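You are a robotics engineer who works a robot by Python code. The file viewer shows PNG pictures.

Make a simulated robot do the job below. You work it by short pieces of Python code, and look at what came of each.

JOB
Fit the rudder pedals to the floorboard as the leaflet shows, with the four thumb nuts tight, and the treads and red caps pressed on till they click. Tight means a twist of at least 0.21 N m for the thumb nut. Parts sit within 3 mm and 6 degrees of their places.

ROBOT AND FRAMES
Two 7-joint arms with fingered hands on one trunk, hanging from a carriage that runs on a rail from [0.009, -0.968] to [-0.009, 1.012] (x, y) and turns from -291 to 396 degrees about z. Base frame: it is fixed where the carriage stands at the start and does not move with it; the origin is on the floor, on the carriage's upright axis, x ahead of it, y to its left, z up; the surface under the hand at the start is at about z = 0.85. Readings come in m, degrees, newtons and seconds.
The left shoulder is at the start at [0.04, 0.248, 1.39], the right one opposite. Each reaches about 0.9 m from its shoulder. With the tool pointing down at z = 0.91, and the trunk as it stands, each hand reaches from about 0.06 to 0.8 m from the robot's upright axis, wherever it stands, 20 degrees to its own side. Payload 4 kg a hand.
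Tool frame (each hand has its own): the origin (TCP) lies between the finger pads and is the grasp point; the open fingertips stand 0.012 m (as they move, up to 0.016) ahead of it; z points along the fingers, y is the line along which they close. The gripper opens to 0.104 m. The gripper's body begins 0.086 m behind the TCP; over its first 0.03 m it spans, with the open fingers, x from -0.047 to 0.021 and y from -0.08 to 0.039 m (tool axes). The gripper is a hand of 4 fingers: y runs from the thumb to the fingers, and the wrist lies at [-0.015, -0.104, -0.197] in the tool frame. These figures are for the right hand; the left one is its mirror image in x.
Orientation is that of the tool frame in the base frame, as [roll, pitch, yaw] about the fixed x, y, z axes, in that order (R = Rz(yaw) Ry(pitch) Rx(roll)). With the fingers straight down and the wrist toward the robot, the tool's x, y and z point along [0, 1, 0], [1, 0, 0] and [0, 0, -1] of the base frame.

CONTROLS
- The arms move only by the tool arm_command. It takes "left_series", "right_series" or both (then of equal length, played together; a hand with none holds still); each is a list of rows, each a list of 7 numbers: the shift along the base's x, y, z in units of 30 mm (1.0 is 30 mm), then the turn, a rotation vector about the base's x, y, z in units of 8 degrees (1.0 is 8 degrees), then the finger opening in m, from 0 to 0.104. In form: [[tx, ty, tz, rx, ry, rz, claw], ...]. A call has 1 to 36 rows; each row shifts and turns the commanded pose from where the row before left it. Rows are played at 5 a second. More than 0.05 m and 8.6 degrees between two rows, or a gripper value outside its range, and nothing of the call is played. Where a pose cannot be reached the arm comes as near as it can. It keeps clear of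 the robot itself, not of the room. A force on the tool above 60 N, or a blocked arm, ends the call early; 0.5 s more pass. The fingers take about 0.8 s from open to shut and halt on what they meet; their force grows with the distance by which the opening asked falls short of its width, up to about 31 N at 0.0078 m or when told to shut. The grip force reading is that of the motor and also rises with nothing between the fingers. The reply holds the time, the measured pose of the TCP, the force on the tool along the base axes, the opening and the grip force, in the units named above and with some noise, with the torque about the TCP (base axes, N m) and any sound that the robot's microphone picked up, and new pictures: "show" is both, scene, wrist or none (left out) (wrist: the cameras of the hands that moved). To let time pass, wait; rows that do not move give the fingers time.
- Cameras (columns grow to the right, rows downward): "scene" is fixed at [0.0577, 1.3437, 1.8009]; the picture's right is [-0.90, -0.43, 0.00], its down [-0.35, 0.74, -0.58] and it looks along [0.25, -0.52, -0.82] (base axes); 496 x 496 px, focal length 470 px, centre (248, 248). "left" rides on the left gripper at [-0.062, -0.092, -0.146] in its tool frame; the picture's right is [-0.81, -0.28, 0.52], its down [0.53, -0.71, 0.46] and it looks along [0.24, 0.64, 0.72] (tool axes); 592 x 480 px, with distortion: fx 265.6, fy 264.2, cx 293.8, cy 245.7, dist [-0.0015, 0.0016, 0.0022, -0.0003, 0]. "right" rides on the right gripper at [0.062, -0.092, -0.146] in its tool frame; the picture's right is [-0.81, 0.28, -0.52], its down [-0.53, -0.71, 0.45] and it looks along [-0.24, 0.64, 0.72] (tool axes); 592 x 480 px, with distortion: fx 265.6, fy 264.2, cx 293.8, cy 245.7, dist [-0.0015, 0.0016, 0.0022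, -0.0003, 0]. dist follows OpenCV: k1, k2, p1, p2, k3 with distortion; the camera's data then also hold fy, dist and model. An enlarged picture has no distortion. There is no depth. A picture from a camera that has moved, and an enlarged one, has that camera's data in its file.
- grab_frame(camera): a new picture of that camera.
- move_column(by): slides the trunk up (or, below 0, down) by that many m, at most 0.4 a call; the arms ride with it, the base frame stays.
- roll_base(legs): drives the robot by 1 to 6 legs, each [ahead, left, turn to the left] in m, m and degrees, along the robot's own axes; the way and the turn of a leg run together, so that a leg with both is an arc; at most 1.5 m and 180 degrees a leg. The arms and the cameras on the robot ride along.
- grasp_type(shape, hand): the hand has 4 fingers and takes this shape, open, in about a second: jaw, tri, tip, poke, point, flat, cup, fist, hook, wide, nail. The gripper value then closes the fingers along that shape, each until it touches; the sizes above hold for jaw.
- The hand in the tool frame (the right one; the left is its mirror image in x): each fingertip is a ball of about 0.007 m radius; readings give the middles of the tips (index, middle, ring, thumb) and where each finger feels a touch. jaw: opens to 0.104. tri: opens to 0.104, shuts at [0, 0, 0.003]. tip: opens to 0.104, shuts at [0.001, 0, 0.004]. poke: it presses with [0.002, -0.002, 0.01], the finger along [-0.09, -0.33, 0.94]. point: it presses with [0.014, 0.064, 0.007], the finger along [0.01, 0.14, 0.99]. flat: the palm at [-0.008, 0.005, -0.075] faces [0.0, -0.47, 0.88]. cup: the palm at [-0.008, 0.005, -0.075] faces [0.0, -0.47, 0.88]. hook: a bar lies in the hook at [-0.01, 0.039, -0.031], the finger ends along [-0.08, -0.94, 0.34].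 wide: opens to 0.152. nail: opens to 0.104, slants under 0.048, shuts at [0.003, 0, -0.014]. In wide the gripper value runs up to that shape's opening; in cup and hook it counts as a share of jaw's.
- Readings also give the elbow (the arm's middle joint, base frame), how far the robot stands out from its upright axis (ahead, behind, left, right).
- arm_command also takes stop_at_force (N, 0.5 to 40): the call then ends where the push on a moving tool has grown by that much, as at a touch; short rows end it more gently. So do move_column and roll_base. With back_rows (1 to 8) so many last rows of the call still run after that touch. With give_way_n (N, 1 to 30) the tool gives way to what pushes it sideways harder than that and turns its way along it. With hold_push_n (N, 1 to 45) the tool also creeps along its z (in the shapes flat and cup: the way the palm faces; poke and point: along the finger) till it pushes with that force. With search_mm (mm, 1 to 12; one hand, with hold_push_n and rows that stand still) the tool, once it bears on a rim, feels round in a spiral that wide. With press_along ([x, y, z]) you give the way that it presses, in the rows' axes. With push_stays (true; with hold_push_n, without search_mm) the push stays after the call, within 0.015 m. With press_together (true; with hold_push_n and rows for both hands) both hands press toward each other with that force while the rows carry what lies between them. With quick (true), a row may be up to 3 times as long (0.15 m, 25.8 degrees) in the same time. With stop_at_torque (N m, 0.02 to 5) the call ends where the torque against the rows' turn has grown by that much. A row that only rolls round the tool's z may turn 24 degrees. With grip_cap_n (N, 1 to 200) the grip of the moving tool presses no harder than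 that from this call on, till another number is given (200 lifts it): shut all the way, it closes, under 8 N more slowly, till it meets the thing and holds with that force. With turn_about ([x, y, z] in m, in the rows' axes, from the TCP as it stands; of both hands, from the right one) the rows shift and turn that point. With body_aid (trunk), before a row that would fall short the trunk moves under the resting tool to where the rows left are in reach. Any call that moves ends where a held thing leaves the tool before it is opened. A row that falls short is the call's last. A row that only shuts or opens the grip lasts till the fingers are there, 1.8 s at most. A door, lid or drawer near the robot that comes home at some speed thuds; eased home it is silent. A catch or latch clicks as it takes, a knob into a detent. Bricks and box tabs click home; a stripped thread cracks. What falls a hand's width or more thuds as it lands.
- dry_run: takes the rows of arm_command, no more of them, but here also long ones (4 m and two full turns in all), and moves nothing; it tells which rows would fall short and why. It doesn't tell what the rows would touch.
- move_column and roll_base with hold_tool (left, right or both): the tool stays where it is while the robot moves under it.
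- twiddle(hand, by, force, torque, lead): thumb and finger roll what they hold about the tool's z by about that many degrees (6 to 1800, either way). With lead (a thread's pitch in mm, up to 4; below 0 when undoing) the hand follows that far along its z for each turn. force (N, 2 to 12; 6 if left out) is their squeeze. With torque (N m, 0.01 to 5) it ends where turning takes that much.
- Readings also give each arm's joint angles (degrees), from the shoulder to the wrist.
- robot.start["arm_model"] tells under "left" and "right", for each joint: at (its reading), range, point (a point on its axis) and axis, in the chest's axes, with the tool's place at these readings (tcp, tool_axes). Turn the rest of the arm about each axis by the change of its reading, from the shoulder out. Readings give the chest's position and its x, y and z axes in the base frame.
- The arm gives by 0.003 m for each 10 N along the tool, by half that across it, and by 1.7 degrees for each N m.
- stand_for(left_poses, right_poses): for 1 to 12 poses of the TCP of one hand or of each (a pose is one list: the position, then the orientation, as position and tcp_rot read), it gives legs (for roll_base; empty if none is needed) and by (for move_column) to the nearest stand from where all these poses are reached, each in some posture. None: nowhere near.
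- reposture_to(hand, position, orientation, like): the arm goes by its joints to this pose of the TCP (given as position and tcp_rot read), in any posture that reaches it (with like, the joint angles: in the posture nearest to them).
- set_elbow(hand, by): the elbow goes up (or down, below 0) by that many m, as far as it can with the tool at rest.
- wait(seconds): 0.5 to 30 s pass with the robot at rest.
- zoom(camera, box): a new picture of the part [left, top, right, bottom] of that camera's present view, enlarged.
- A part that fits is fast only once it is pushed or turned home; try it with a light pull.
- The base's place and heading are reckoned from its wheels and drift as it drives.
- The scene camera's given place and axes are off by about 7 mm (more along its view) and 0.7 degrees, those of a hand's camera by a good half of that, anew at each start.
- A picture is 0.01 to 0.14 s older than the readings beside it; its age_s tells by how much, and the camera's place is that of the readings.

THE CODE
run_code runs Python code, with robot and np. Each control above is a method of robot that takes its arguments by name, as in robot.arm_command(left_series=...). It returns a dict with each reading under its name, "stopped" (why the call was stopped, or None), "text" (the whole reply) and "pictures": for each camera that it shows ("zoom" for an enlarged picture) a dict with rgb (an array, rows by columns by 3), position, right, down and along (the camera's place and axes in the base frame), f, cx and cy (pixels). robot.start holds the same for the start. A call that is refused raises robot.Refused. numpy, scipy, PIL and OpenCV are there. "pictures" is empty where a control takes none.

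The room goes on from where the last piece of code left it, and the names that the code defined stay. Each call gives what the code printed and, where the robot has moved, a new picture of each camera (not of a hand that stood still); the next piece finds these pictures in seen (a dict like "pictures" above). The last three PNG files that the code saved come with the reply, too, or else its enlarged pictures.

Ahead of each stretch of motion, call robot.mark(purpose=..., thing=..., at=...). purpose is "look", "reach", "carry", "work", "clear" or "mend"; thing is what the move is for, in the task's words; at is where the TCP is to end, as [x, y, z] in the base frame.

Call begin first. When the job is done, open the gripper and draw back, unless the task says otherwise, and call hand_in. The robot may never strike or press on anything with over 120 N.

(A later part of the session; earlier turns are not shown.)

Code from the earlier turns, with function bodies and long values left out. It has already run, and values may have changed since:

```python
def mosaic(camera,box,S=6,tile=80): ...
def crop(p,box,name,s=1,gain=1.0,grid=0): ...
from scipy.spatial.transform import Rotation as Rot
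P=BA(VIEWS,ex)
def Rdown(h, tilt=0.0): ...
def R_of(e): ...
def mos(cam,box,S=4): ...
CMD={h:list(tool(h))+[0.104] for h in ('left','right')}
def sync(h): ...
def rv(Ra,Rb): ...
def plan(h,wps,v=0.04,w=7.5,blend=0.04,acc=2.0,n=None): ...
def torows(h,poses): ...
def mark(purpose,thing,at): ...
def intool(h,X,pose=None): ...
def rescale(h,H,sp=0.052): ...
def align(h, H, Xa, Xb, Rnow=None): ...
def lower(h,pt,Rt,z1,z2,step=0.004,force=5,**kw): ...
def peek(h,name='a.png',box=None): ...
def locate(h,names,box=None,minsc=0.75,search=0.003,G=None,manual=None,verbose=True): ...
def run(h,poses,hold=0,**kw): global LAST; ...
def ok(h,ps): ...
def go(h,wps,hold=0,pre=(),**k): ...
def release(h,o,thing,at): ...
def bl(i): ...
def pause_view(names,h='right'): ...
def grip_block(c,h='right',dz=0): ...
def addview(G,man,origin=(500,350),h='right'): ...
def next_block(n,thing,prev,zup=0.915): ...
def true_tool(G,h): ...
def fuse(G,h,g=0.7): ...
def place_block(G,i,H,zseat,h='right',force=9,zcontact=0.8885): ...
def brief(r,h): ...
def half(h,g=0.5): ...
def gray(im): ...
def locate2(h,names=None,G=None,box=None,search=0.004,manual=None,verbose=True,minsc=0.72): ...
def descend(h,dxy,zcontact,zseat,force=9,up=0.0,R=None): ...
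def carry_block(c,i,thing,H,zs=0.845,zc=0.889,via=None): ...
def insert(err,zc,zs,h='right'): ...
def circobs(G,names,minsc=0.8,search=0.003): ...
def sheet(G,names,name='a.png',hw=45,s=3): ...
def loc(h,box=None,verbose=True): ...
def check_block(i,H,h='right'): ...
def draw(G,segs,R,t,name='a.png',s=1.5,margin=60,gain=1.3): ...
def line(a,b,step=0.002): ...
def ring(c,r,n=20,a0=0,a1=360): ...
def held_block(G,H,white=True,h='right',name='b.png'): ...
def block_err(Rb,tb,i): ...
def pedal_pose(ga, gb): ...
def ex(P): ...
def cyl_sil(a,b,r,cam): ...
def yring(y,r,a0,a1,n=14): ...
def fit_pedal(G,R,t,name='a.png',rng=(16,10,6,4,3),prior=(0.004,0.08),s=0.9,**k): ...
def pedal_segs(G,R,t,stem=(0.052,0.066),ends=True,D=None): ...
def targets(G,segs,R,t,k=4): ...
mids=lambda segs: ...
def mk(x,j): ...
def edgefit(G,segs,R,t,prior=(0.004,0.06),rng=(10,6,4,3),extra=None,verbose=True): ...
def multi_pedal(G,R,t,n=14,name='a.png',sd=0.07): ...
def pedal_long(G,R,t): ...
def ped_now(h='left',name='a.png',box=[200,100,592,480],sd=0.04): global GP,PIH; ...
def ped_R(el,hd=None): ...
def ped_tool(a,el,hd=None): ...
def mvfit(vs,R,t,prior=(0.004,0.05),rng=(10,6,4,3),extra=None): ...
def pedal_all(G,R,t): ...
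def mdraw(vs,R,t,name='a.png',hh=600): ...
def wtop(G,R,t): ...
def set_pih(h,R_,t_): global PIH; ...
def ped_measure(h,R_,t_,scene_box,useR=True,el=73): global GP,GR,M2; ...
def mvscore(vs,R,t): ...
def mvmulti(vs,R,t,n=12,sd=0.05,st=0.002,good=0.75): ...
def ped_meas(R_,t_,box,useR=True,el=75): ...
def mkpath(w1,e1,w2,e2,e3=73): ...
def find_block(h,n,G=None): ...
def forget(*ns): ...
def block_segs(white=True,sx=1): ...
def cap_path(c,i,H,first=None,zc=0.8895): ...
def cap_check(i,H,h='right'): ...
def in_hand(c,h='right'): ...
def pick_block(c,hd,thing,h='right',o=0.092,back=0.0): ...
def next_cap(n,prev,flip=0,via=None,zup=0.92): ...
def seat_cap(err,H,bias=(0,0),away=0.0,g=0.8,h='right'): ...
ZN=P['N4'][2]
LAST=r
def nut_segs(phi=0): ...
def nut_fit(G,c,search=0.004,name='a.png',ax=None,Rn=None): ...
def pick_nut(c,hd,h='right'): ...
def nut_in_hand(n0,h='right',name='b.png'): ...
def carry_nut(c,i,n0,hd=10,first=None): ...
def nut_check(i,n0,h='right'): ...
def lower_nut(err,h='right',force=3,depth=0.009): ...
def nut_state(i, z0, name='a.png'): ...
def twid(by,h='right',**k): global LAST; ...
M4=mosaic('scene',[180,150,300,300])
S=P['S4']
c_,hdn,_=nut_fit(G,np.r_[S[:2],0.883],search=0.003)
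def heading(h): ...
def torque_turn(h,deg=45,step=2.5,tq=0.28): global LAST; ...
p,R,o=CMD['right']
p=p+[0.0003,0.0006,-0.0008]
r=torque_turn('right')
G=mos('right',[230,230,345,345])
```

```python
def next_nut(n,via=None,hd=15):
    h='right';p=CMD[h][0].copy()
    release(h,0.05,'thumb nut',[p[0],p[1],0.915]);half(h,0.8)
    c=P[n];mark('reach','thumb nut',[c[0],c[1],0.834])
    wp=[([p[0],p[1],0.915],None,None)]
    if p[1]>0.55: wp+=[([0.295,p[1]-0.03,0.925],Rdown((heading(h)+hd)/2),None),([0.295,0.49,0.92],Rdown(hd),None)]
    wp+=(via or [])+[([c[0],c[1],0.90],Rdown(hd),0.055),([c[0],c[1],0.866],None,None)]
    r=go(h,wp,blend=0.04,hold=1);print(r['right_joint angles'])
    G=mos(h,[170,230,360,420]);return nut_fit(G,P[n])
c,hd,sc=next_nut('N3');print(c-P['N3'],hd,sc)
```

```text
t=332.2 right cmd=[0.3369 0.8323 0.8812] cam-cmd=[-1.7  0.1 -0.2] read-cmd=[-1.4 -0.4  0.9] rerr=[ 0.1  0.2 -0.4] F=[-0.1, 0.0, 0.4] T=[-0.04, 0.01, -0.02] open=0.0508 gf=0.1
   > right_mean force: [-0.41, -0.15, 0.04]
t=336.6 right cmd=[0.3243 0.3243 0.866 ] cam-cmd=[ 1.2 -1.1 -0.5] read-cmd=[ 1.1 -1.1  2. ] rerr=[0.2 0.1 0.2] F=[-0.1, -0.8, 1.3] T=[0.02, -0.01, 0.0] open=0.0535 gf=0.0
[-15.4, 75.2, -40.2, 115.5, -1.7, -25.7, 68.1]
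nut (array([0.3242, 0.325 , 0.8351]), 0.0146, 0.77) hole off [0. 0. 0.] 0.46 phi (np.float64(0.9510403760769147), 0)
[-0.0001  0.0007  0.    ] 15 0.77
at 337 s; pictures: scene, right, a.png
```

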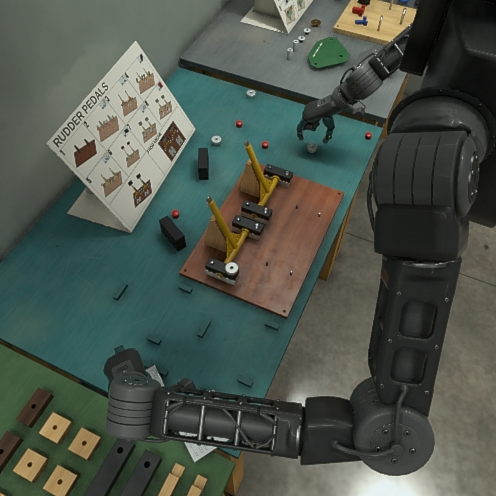

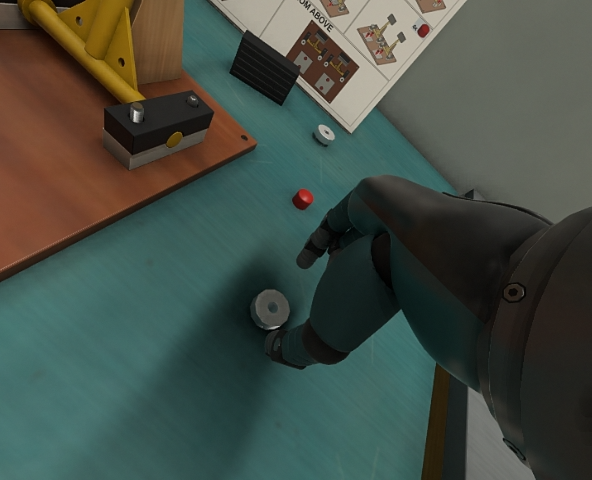

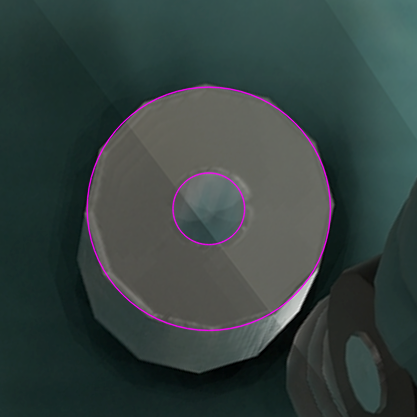

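```python
def take_nut(c,hd,n):
    off=pick_nut(c,hd);p,R,_=CMD['right']
    if abs(off[0])>0.0018:
        p=p+R@[off[0]*0.9,0,0];run('right',[(p,R,0.048)])
    r=run('right',[(p,R,0.0)]*2,grip_cap_n=10)
    if r['right_gripper_force']<7: r=run('right',[(p,R,0.0)]*2,grip_cap_n=10)
    assert 0.022<r['right_opening']<0.031
    forget(n);return nut_in_hand(intool('right',np.r_[c[:2],ZN]))
n0=take_nut(c,hd,'N3')
n1,err=carry_nut(c,3,n0,hd=30)
```

```text
t=338.0 right cmd=[0.3242 0.325  0.834 ] cam-cmd=[-1.2  1.  -1.5] read-cmd=[-1.9  0.8 -1.7] rerr=[-0.2 -0.1 -0.3] F=[0.3, 0.2, 0.6] T=[-0.03, -0.01, -0.02] open=0.0476 gf=0.0
before grip [-0.492   0.5696 -2.6337] 0.6
t=340.1 right cmd=[0.3242 0.325  0.834 ] cam-cmd=[-1.3  1.  -1.5] read-cmd=[-1.9  0.7 -1.6] rerr=[-0.2 -0.1 -0.3] F=[0.2, 0.7, -1.0] T=[0.02, -0.01, 0.01] open=0.0263 gf=10.3
   > right_mean force: [0.25, -0.1, 0.16]
   > right_touch: [[0.0006, 0.0128, 0.004], -, -, [-0.0022, -0.0167, 0.0025]]
nut in hand hole [-1.1 -2.5 -2.6] (0.0043, 0.69) rim [-0.9 -2.5 -2.6] (0.0146, 0.45)
t=343.6 right cmd=[0.3393 0.6898 0.8965] cam-cmd=[-0.5  0.8 -0.2] read-cmd=[-0.8  1.2 -0.1] rerr=[ 0.2  0.2 -0.2] F=[0.5, 0.7, -0.6] T=[0.01, 0.01, 0.04] open=0.0266 gf=9.9
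   > right_touch: [[-0.0003, 0.0125, 0.0038], -, -, [-0.001, -0.0172, 0.0026]]
[8.2, 23.3, -61.7, 111.1, -3.9, -63.9, 39.1]
locate [-0.6 -0.4  0.4 -0.6  0.1 -0.7] {'c2': (0.1, 0.92), 'c4': (0.1, 0.0)}
nut in hand hole [-1.1 -2.6 -2.6] (0.0043, 0.78) rim [-0.9 -2.4 -2.6] (0.0144, 0.45)
err [-1.2  0.1 23.2]
at 344 s; pictures: scene, right, b.png, a.png
```

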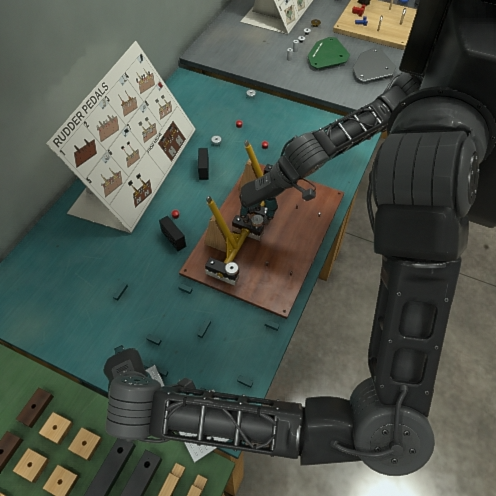

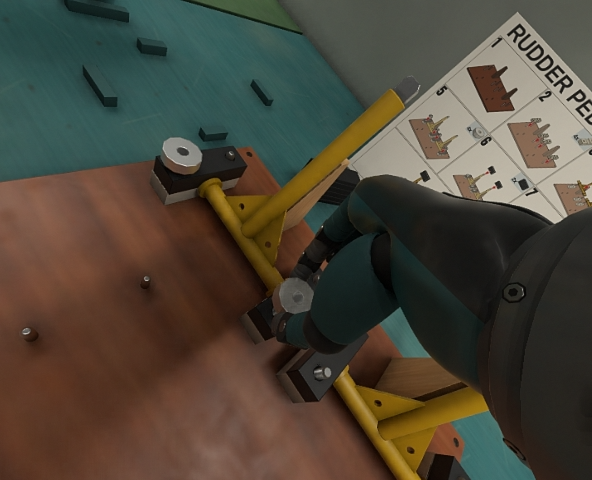

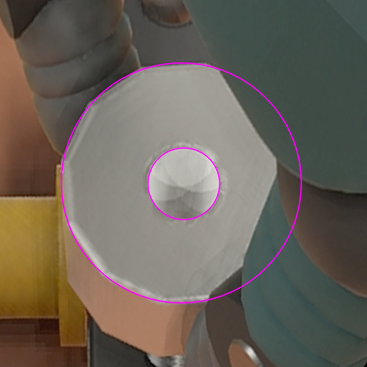

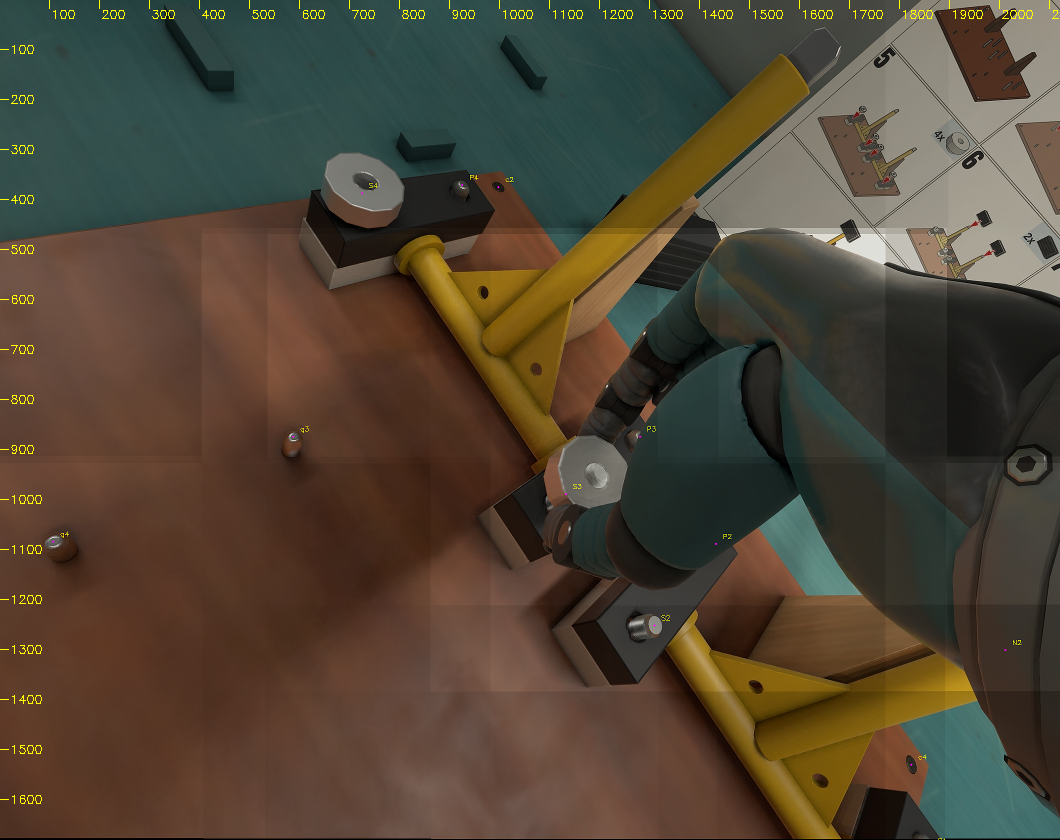

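```python
zc=lower_nut(err*[0.7,1,1])
n2,err2=nut_check(3,n1)
nut_state(3,0.8878)
```

```text
t=346.5 right cmd=[0.34   0.6898 0.8856] cam-cmd=[-1.6  1.2 -0. ] read-cmd=[-0.8  1.1  1.1] rerr=[ 0.2  0.2 -0.2] F=[-0.5, 0.2, -0.1] T=[0.0, 0.03, 0.0] open=0.0274 gf=6.1
   > right_touch: [[-0.0007, 0.0127, 0.0031], -, -, [-0.0009, -0.0167, 0.003]]
   > stopped in row 12 (right hand): the force on the tool changed by as much as was asked; the commanded pose now lies on the row's line, as far along as the tool got
first contact expected 0.8893689185538947 now 0.8855662338545941
locate [ 0.4 -0.9  0.2 -0.2 -0.5 -1.6] {'c2': (0.2, 0.93), 'c4': (0.1, 0.0)}
nut in hand hole [-1.5 -2.5 -2.6] (0.0043, 0.76) rim [-1.2 -2.2 -2.6] (0.0144, 0.43)
err [-0.3 -0.4 12.3]
top z scene 0.8877 (0.74) hand 0.8881 (0.73) tri [ 0.0006 -0.0004  0.8871]
at 346 s; pictures: scene, right, b.png, a.png
```

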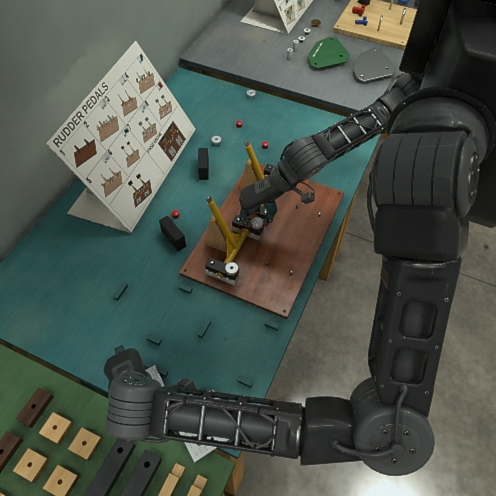

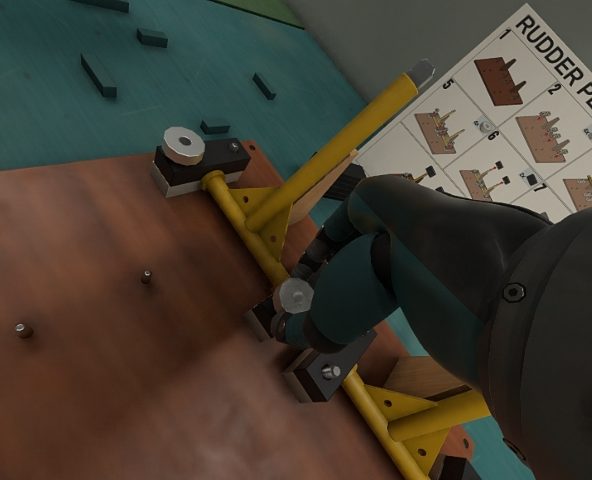

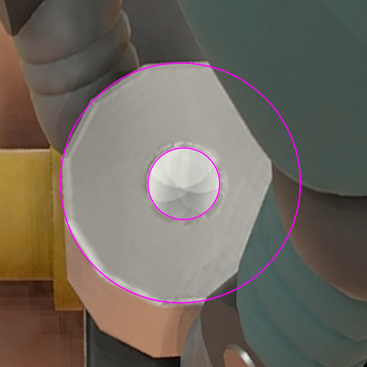

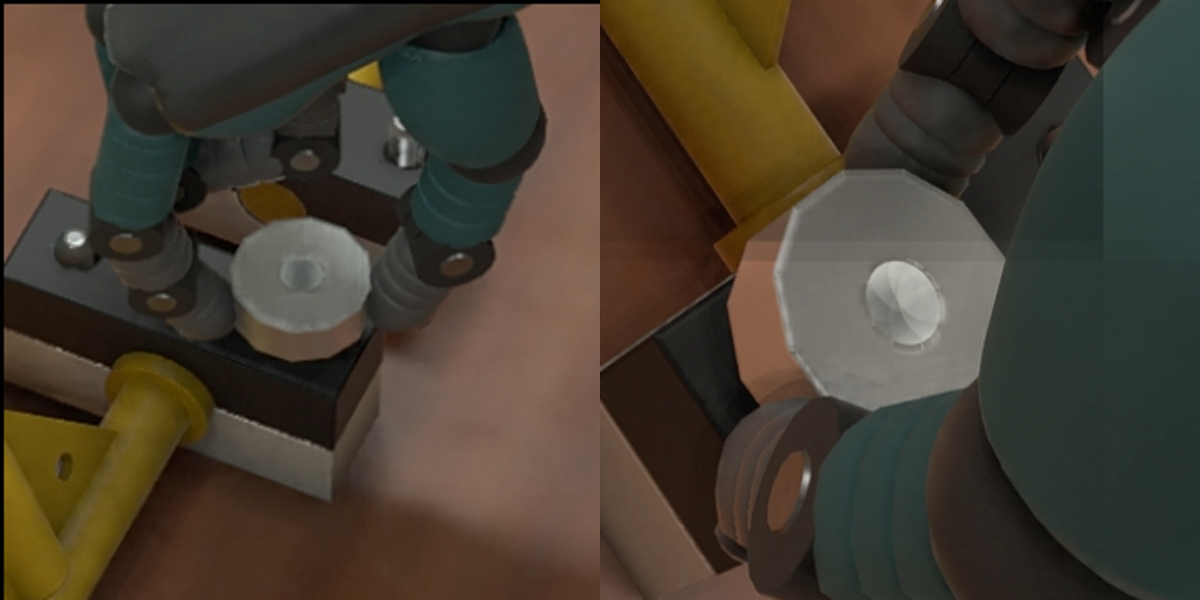

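```python
mark('work','thumb nut',CMD['right'][0]+[0,0,-0.004])
r=twid(1080,force=6,lead=1.25)
nut_state(3,0.884)
```

```text
t=401.9 right cmd=[0.34   0.6898 0.8856] cam-cmd=[-0.1  1.2 -4.8] read-cmd=[-0.2  0.9 -4. ] rerr=[ 0.1  0.2 -0.3] F=[-0.9, -0.2, 0.0] T=[-0.01, -0.02, 0.0] open=0.0321 gf=0.0
   > fingers rolled: 1080.0
   > strokes: 28
[-179.9, -0.3, 119.7] [0.3398, 0.6907, 0.8816]
top z scene 0.8830 (0.76) hand 0.8798 (0.68) tri [-0.     -0.0004  0.8811]
at 402 s; pictures: scene, right, a.png
```

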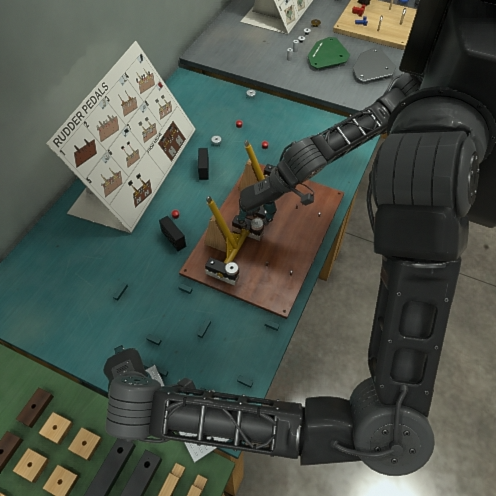

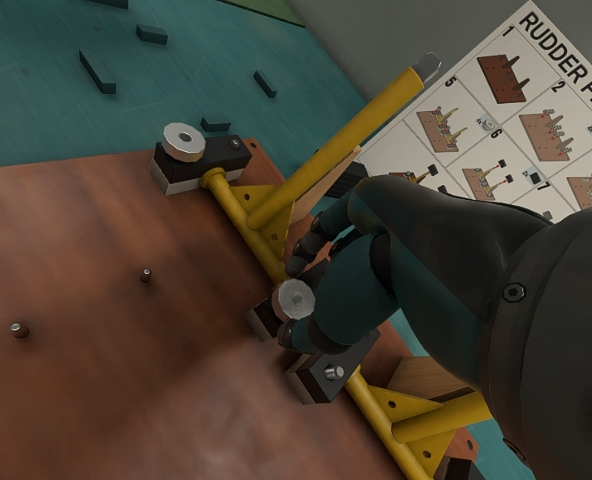

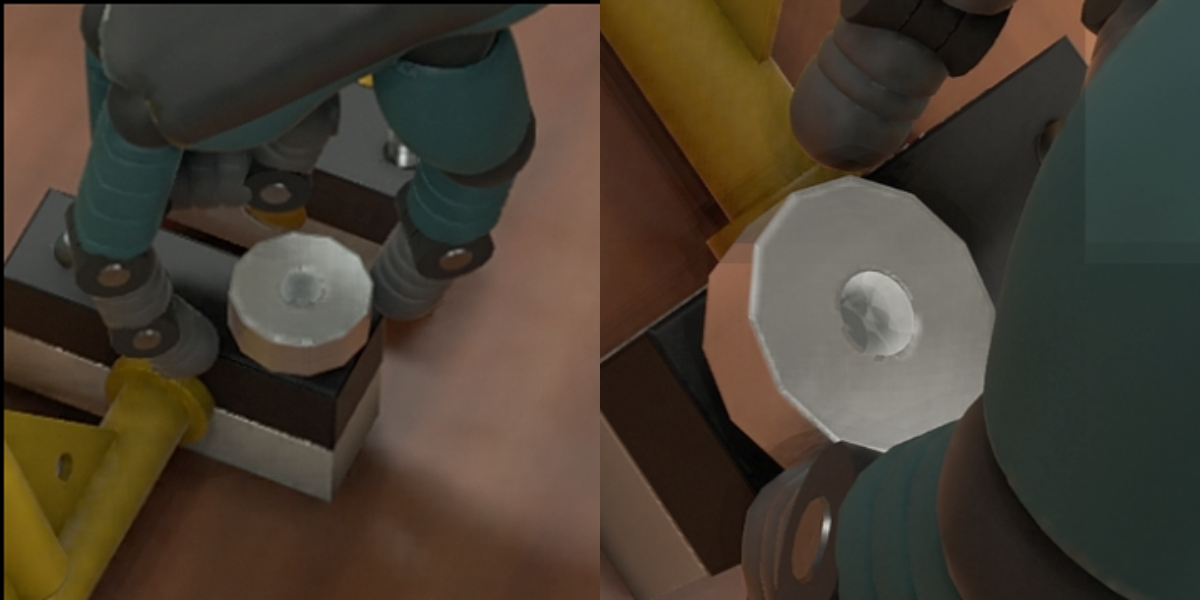

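```python
def hard_pinch(i,hd_near=None,h='right'):
    S=P['S%d'%i];G=loc(h,verbose=False);c_,hdn,sc=nut_fit(G,np.r_[S[:2],0.883],search=0.004,name='b.png')
    off=intool(h,c_,true_tool(G,h));print('nut in tool',np.round(off*1000,1))
    hd0=heading(h) if hd_near is None else hd_near;hd=hdn+30*np.round((hd0+3-hdn)/30)
    p,R,o=CMD[h];p=p+R@(off-[0,-0.0007,-0.0008]);print('heading',hd0,'->',hd)
    n=max(1,int(abs(hd-heading(h))/6)+1)
    ps=plan(h,[(p,Rdown(hd),0.04)],n=n+1)+[(p,Rdown(hd),0.0)]*2
    r=run(h,ps,grip_cap_n=200);print(r['right_fingertips']);return r
hard_pinch(3,35)
r=torque_turn('right',deg=45,tq=0.26)
nut_state(3,0.883)
```

```text
nut (array([0.3352, 0.6879, 0.883 ]), 0.0146, 0.61) hole off [-0.1  0.1  0. ] 0.61 phi (np.float64(0.7407378920327456), 0)
nut in tool [-0.7 -4.3 -3.4]
heading 35 -> 45.0
t=404.8 right cmd=[0.3371 0.6886 0.8834] cam-cmd=[ 0.2 -0.   1.5] read-cmd=[-0.3 -0.4  1.8] rerr=[ 0.  -0.1  0.1] F=[0.0, -0.1, 0.0] T=[0.01, 0.02, -0.01] open=0.0187 gf=31.3
   > right_mean force: [0.06, -0.6, -0.24]
   > right_touch: [[0.0, 0.0152, 0.0041], -, -, [0.0003, -0.013, 0.0038]]
[[0.0012, 0.0182, 0.0039], [-0.0086, -0.0045, -0.054], [-0.0254, -0.0075, -0.063], [-0.0002, -0.0184, 0.0031]]
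t=408.8 right cmd=[0.3371 0.6886 0.8834] cam-cmd=[-0.2  0.4  1.4] read-cmd=[-0.  -0.2  1.6] rerr=[ 0. -0.  0.] F=[0.5, -1.0, 0.4] T=[0.0, -0.03, 0.03] open=0.0186 gf=31.3
   > right_touch: [[-0.0002, 0.0151, 0.0037], -, -, [0.002, -0.0136, 0.0038]]
turned -44.900063993850814 [[0.0012, 0.0182, 0.0039], [-0.0092, -0.0021, -0.0588], [-0.0253, -0.0034, -0.0651], [0.0005, -0.0187, 0.0028]]
top z scene 0.8827 (0.57) hand 0.8833 (0.71) tri [0.0002 0.0004 0.8832]
at 409 s; pictures: scene, right, b.png, a.png
```

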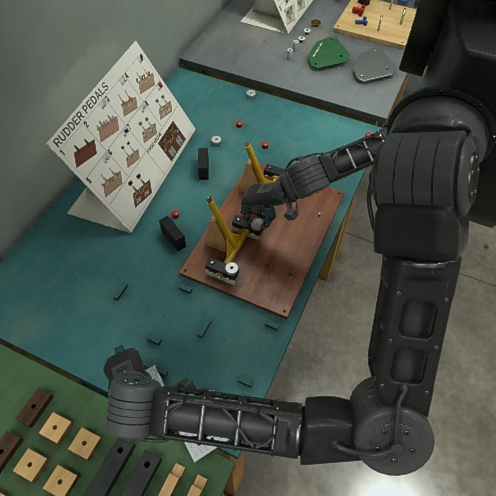

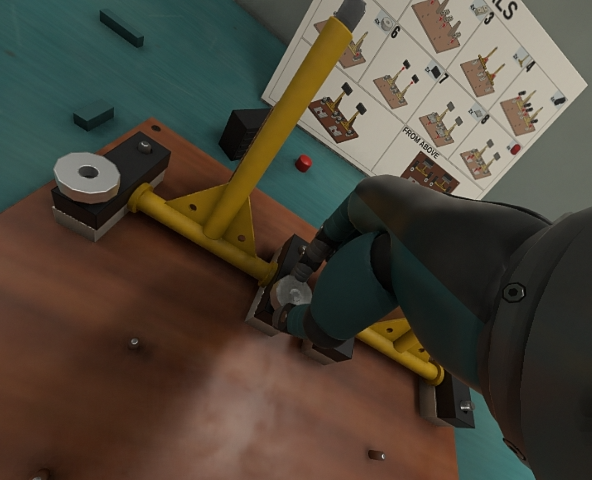

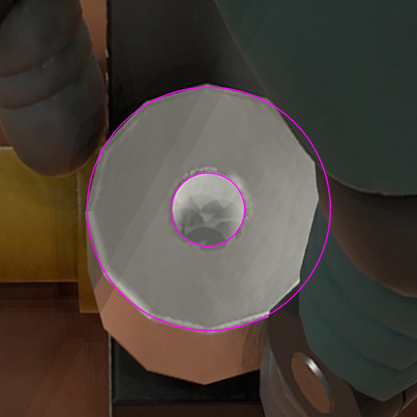

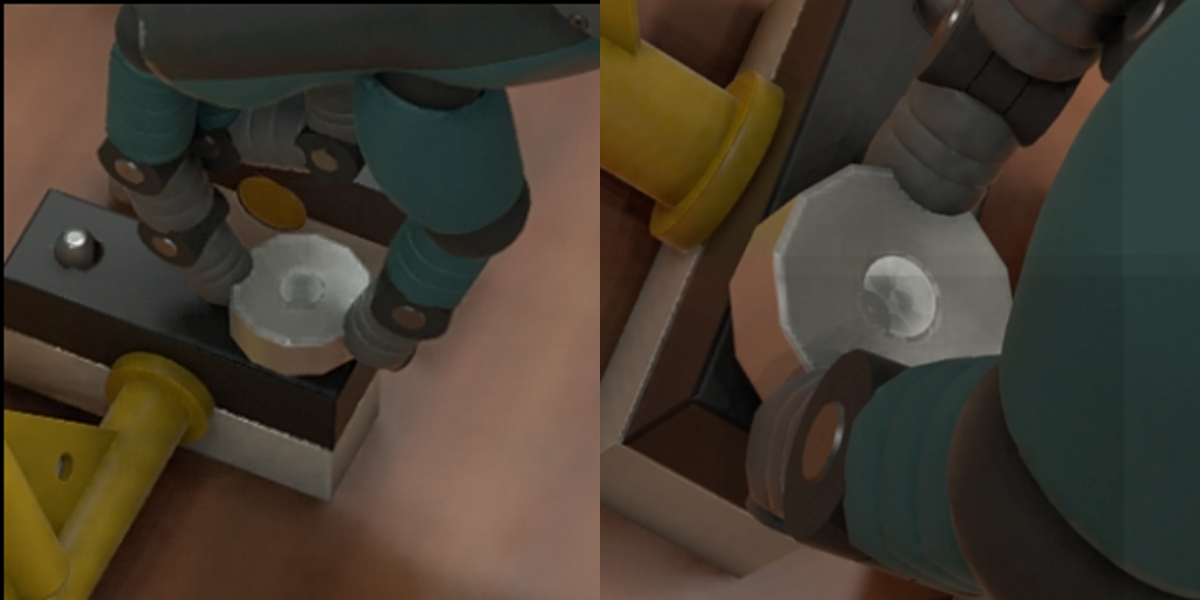

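```python
p,R,o=CMD['right'];p=p+[0,0,-0.002]
r=run('right',[(CMD['right'][0],R,0.036),(p,Rdown(7),0.036),(p,Rdown(15),0.036)],grip_cap_n=10)
r=twid(540,force=6,lead=1.25)
nut_state(3,0.883)
```

```text
t=410.5 right cmd=[0.3371 0.6886 0.8814] cam-cmd=[0.3 0.6 2.1] read-cmd=[-0.4 -0.4  1.2] rerr=[-0.2 -0.2 -0. ] F=[-0.2, 0.2, 0.1] T=[-0.02, 0.02, 0.0] open=0.0366 gf=0.0
t=456.9 right cmd=[0.3371 0.6886 0.8814] cam-cmd=[-1.   0.5 -9.5] read-cmd=[ -0.4   0.3 -10.6] rerr=[ 0.7 -0.1 51.3] F=[-0.6, -0.8, 0.4] T=[0.03, -0.01, -0.01] open=0.0357 gf=0.1
   > right_mean force: [0.18, 0.42, 0.2]
   > fingers rolled: 231.0
   > strokes: 7
   > stopped: it turns too hard, or the strokes slip, at about 0.50 N m
[179.4, -0.5, 156.2] [0.3367, 0.6889, 0.8708]
top z scene 0.8830 (0.46) hand 0.8826 (0.78) tri [ 0.0003 -0.0003  0.8825]
at 457 s; pictures: scene, right, a.png
```

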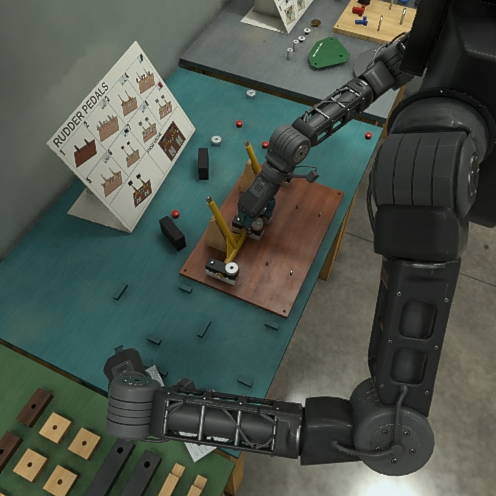

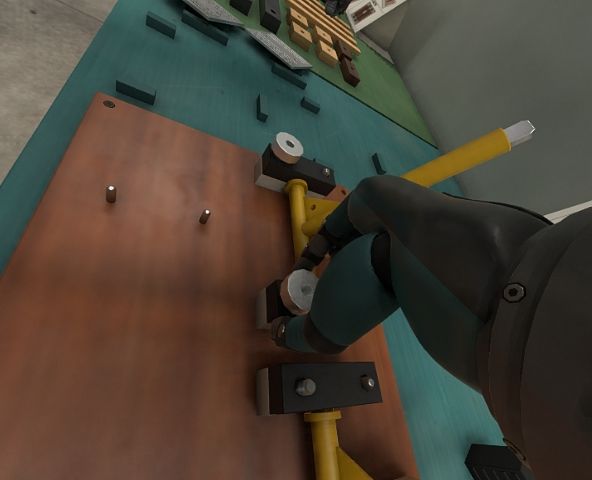

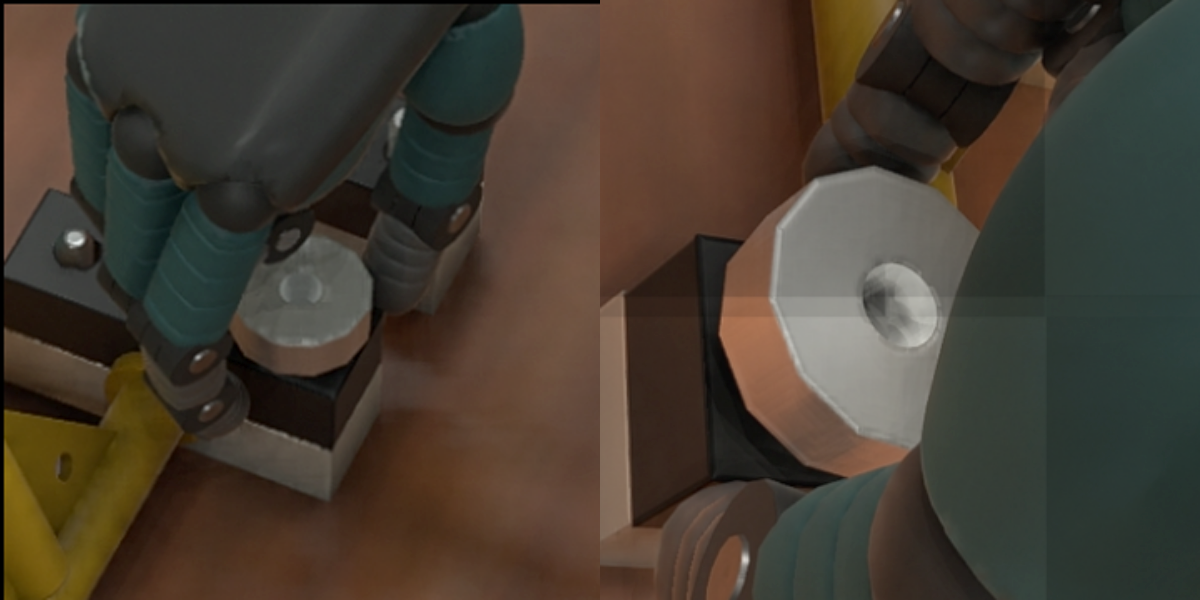

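```python
S=P['S3'];mark('mend','thumb nut',[S[0],S[1],0.882])
half('right',0.5);p,R,o=CMD['right'];R=Rdown(heading('right'))
r=run('right',[(p,R,0.046),(p+[0.0,0,0.005],R,0.046),(np.r_[S[:2],0.8795],R,0.046),(np.r_[S[:2],0.8815],R,0.046)],stop_at_force=6)
mark('work','thumb nut',[S[0],S[1],0.882])
hard_pinch(3,heading('right')-6)
r=torque_turn('right',deg=45,tq=0.26)
nut_state(3,0.883)
```

```text
t=458.0 right cmd=[0.3377 0.6877 0.8815] cam-cmd=[-0.7  0.1 -0.9] read-cmd=[ 0.4 -0.9 -1.1] rerr=[ 0.2  0.1 -0. ] F=[-0.2, -0.3, -1.0] T=[-0.05, -0.02, 0.01] open=0.0463 gf=0.0
nut (array([0.3373, 0.687 , 0.883 ]), 0.0146, 0.65) hole off [0. 0. 0.] 0.64 phi (np.float64(0.7793263894271609), 8)
nut in tool [-0.1  0.8 -2.6]
heading 60.293427286364604 -> 53.0
t=460.7 right cmd=[0.3384 0.6889 0.8833] cam-cmd=[-0.9  0.9  0.1] read-cmd=[-0.7  0.1 -1.2] rerr=[-0.1 -0.   0.1] F=[-1.7, -0.6, 0.5] T=[-0.01, -0.01, 0.11] open=0.0236 gf=31.0
   > right_mean force: [-1.02, -0.03, -0.03]
   > right_touch: [[-0.0001, 0.0135, 0.003], -, -, [-0.0002, -0.0148, 0.0021]]
[[0.0008, 0.0168, 0.0029], [-0.0084, -0.0021, -0.0544], [-0.0258, -0.0061, -0.0616], [-0.0029, -0.0206, 0.0025]]
t=465.9 right cmd=[0.3384 0.6889 0.8833] cam-cmd=[  5.7 -20.   -3.2] read-cmd=[  5.8 -19.9  -3.4] rerr=[-1.4 -0.8 -0. ] F=[-2.6, -24.8, 0.3] T=[-0.01, 0.13, 0.15] open=0.0188 gf=31.4
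   > right_touch: [[0.0061, 0.0065, -0.0007], -, -, [0.0081, -0.007, 0.0003]]
   > stopped in row 14 (right hand): the torque grew by the amount asked; the commanded pose is now the measured one
turned -31.493142267616083 [[0.0027, 0.0053, 0.0006], [-0.0083, -0.0031, -0.0588], [-0.0244, -0.0039, -0.0663], [0.0051, -0.01, -0.0001]]
top z scene 0.8825 (0.55) hand 0.8828 (0.70) tri [0.0003 0.0001 0.8825]
at 466 s; pictures: scene, right, left, b.png, a.png
```

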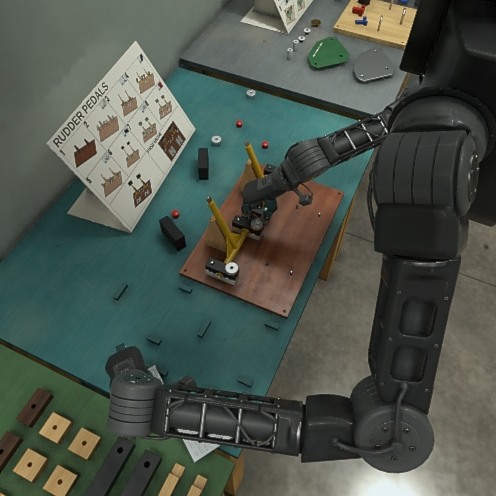

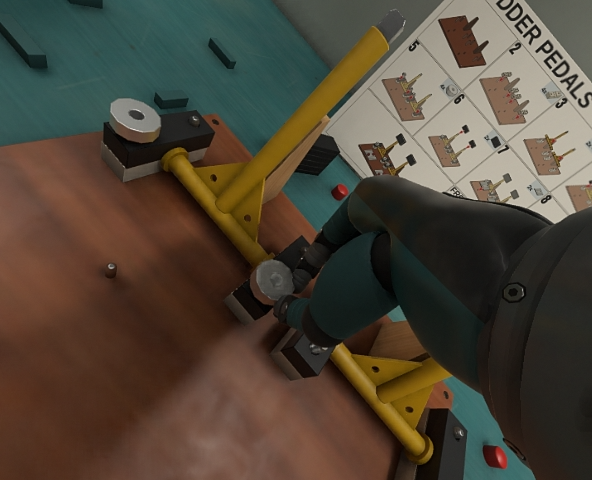

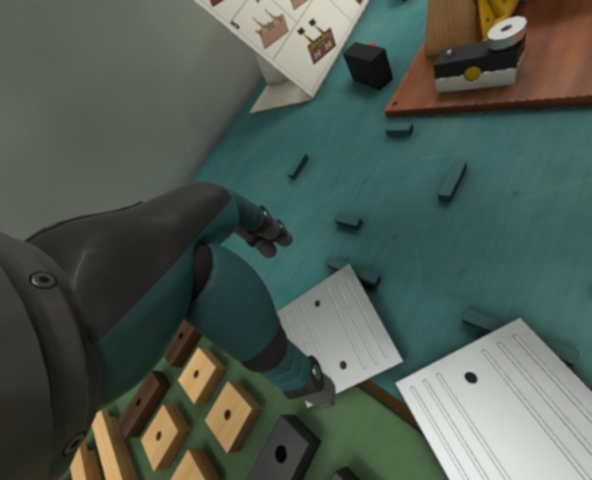

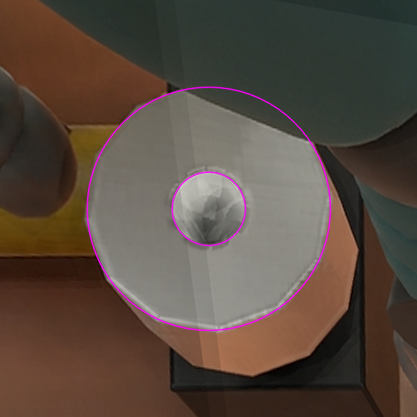

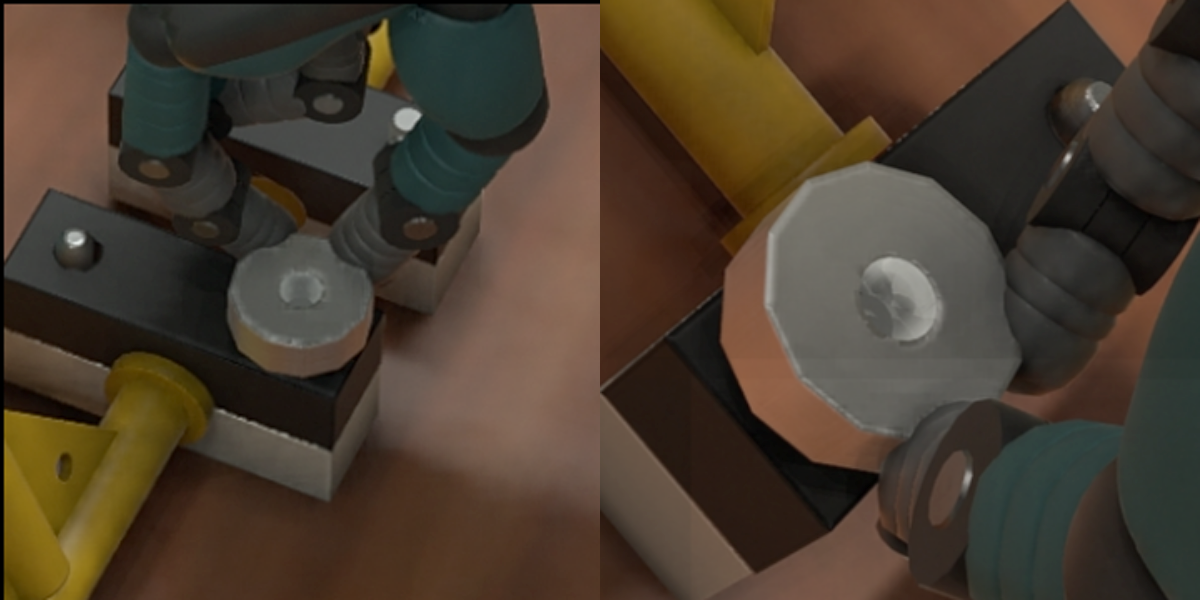

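```python
print(r['robot x, y, heading'],r['chest position'])
sync('right');p,R,_=CMD['right'];mark('mend','thumb nut',[S[0],S[1],0.882])
r=run('right',[(p,R,0.05)]);print(r['robot x, y, heading'],r['chest position'])
G=loc('right');print(true_tool(G,'right')[0],intool('right',np.r_[S[:2],0.8826],true_tool(G,'right')));c_,hdn,sc=nut_fit(G,np.r_[S[:2],0.8826],search=0.003,name='a.png');print(hdn,heading('right'))
```

```text
[-0.0058, 0.666, -0.0] [-0.0051, 0.6597, 1.4022]
t=468.3 right cmd=[0.3441 0.669  0.88  ] cam-cmd=[-1.5 -0.5  0. ] read-cmd=[-0.6 -1.5 -0.4] rerr=[-0.3 -0.1  0. ] F=[0.3, 0.0, 0.7] T=[0.01, 0.0, 0.0] open=0.0498 gf=0.0
   > right_mean force: [-0.76, -0.87, 0.51]
[-0.0058, 0.6662, 0.1] [-0.006, 0.6629, 1.4024]
locate [ 0.4 -0.7 -0.2  0.5 -0.1 -2.4] {'c2': (0.2, 0.94), 'c4': (0.1, 0.0)}
[0.343  0.6676 0.8798] [ 0.0205  0.0024 -0.0034]
nut (array([0.3381, 0.6878, 0.8826]), 0.0147, 0.69) hole off [-0.1 -0.1  0. ] 0.61 phi (np.float64(0.9182512643862943), 28)
13 21.500594768848032
at 468 s; pictures: scene, right, left, a.png
```

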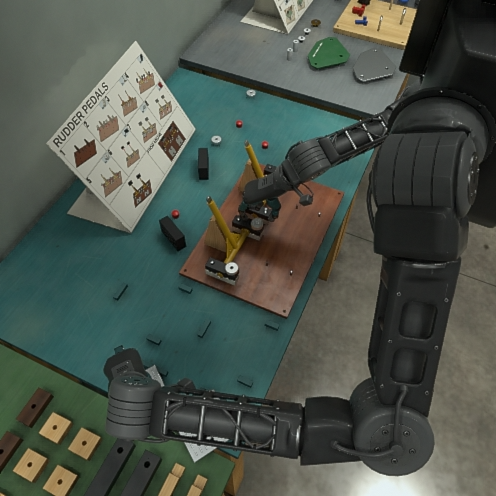

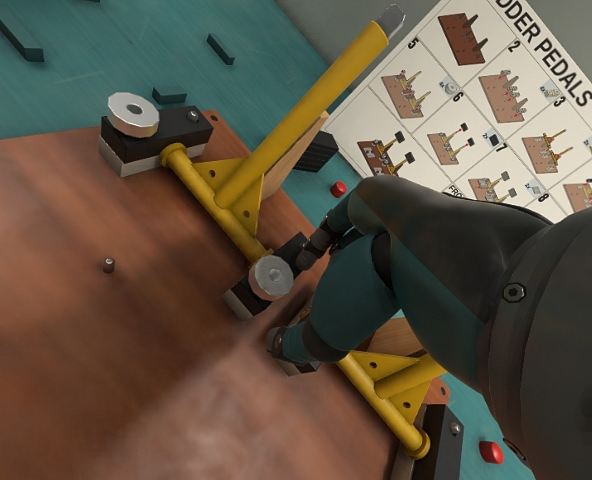

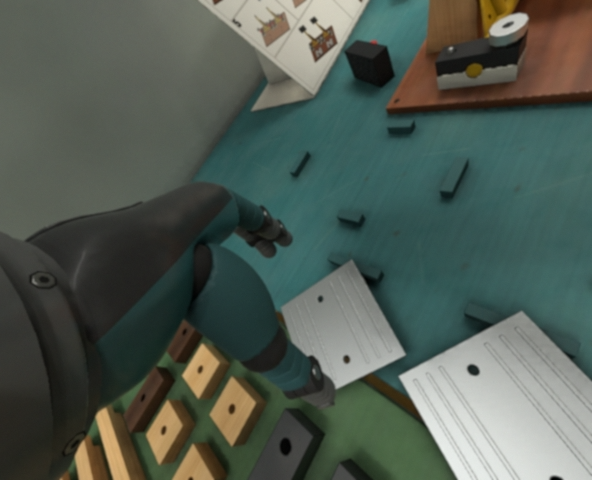

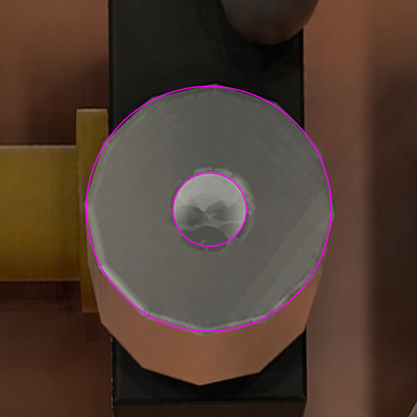

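```python
def twist(h='right',target=0.27,maxdeg=24,step=2.0):
    # turn clockwise until the absolute torque about z reaches target
    t0=LAST[h+'_torque'][2]
    r=torque_turn(h,deg=maxdeg,step=step,tq=max(0.05,target-t0))
    return r
off=intool('right',np.r_[S[:2],0.8826],true_tool(G,'right'));p,R,o=CMD['right'];q=p+R@(off-[0,-0.0007,-0.0012]);hd=hdn+7
mark('work','thumb nut',q)
r=run('right',plan('right',[(q,Rdown(hd),0.046)],v=0.008),stop_at_force=5)
G=loc('right',verbose=False);off=intool('right',np.r_[S[:2],0.8826],true_tool(G,'right'));print(off*1000)
if np.abs(off[0])<0.002:
    r=run('right',[(q,Rdown(hd),0.0)]*2,grip_cap_n=200);print(r['right_fingertips'])
    r=twist()
    G=loc('right',verbose=False);nut_fit(G,np.r_[S[:2],0.8826],search=0.003)
```

```text
t=469.8 right cmd=[0.3395 0.6892 0.8817] cam-cmd=[-2.2 15.9  2.1] read-cmd=[-2.8 14.7  2.7] rerr=[0.9 0.4 0.3] F=[-0.2, -0.4, 0.4] T=[-0.02, -0.01, -0.04] open=0.0461 gf=0.1
[-16.0118  -4.3346   1.7706]
at 470 s; pictures: scene, right, 2039_zoom.png, 2040_zoom.png, 2041_zoom.png
```

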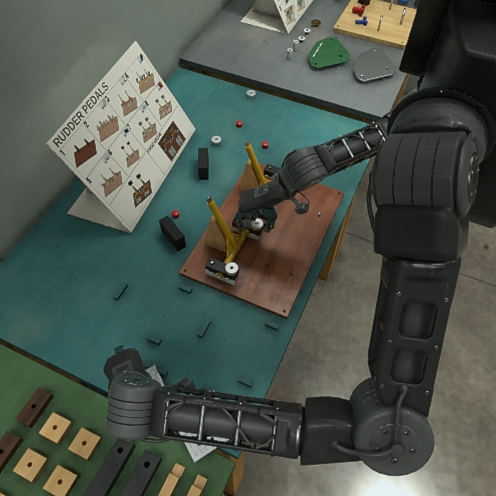

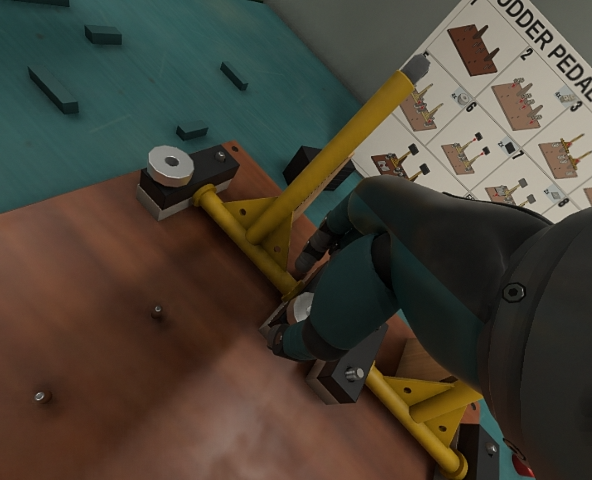

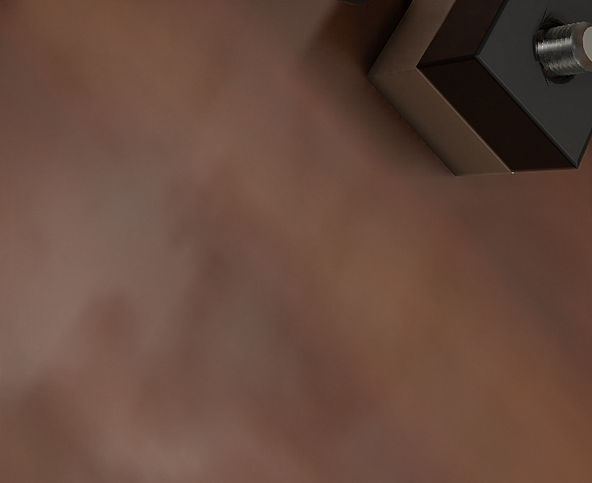

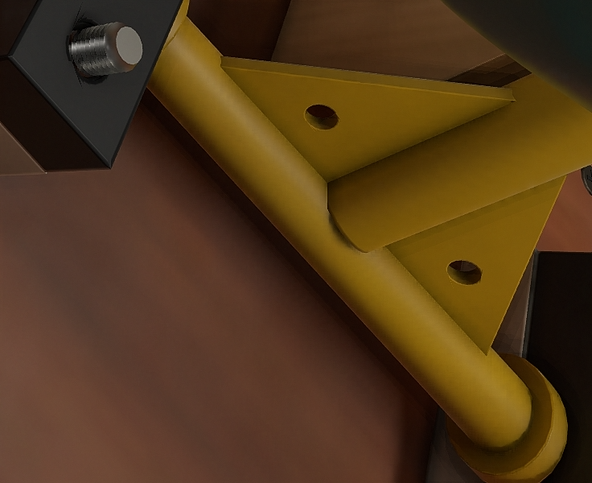

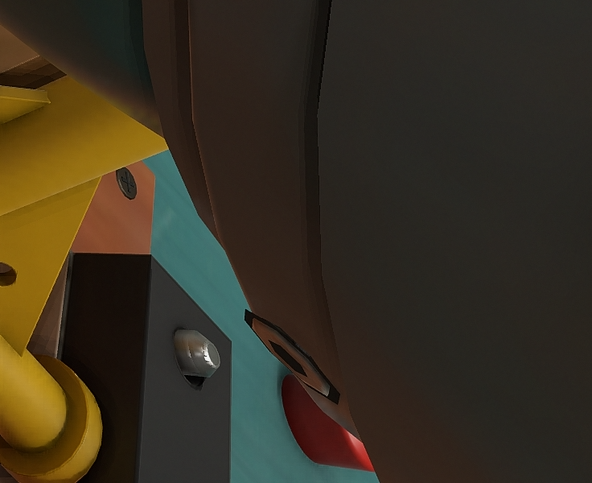

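```python
half('right',1.0);p,R,o=CMD['right'];q=p+R@(off-[0,-0.0007,-0.0012]);print(q)
r=run('right',plan('right',[(q,Rdown(hd),0.046)],v=0.008),stop_at_force=5)
G=loc('right',verbose=False);off=intool('right',np.r_[S[:2],0.8826],true_tool(G,'right'));print(off*1000)
peek('right')
if np.abs(off[0])<0.002 and np.abs(off[1])<0.003:
    r=run('right',[(q,Rdown(hd),0.0)]*2,grip_cap_n=200);print(r['right_fingertips'])
    r=twist()
    G=loc('right',verbose=False);nut_fit(G,np.r_[S[:2],0.8826],search=0.003)
```

```text
[0.3391 0.6883 0.8808]
t=471.3 right cmd=[0.3391 0.6883 0.8808] cam-cmd=[-0.8 -0.1  0.4] read-cmd=[-1.5 -0.8 -1.3] rerr=[0.4 0.1 0.2] F=[-0.4, 0.5, 0.4] T=[0.0, 0.04, -0.03] open=0.0461 gf=0.0
[ 0.2413  0.0428 -1.9291]
t=473.0 right cmd=[0.3391 0.6883 0.8808] cam-cmd=[-1.2  0.1 -0. ] read-cmd=[-1.9 -0.6 -1.6] rerr=[0.4 0.1 0.1] F=[-0.4, -0.2, 0.3] T=[0.0, -0.01, 0.03] open=0.0219 gf=31.0
   > right_mean force: [-0.05, -0.14, -0.12]
   > right_touch: [[0.0001, 0.0139, 0.0045], -, -, [-0.0001, -0.0138, 0.0019]]
[[0.0006, 0.0171, 0.0038], [-0.0083, -0.0048, -0.0501], [-0.0247, -0.0066, -0.0585], [0.0006, -0.0177, 0.0017]]
t=476.1 right cmd=[0.3391 0.6883 0.8808] cam-cmd=[-1.9  0.8 -0.9] read-cmd=[-1.5  0.3  0.2] rerr=[ 0.4 -0.1  0.1] F=[-1.4, 0.7, -0.1] T=[0.02, -0.02, 0.29] open=0.0202 gf=31.4
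   > right_touch: [[0.0014, 0.013, 0.0039], -, -, [-0.0033, -0.0143, 0.002]]
   > stopped in row 10 (right hand): the torque grew by the amount asked; the commanded pose is now the measured one
turned -17.600319804878556 [[0.002, 0.0171, 0.0037], [-0.0081, -0.002, -0.0585], [-0.0252, -0.0033, -0.0662], [-0.0043, -0.0183, 0.0023]]
nut (array([0.3379, 0.6875, 0.8826]), 0.0147, 0.46) hole off [ 0.1 -0.1  0. ] 0.69 phi (np.float64(0.6789839679965114), 0)
at 476 s; pictures: scene, right, a.png
```

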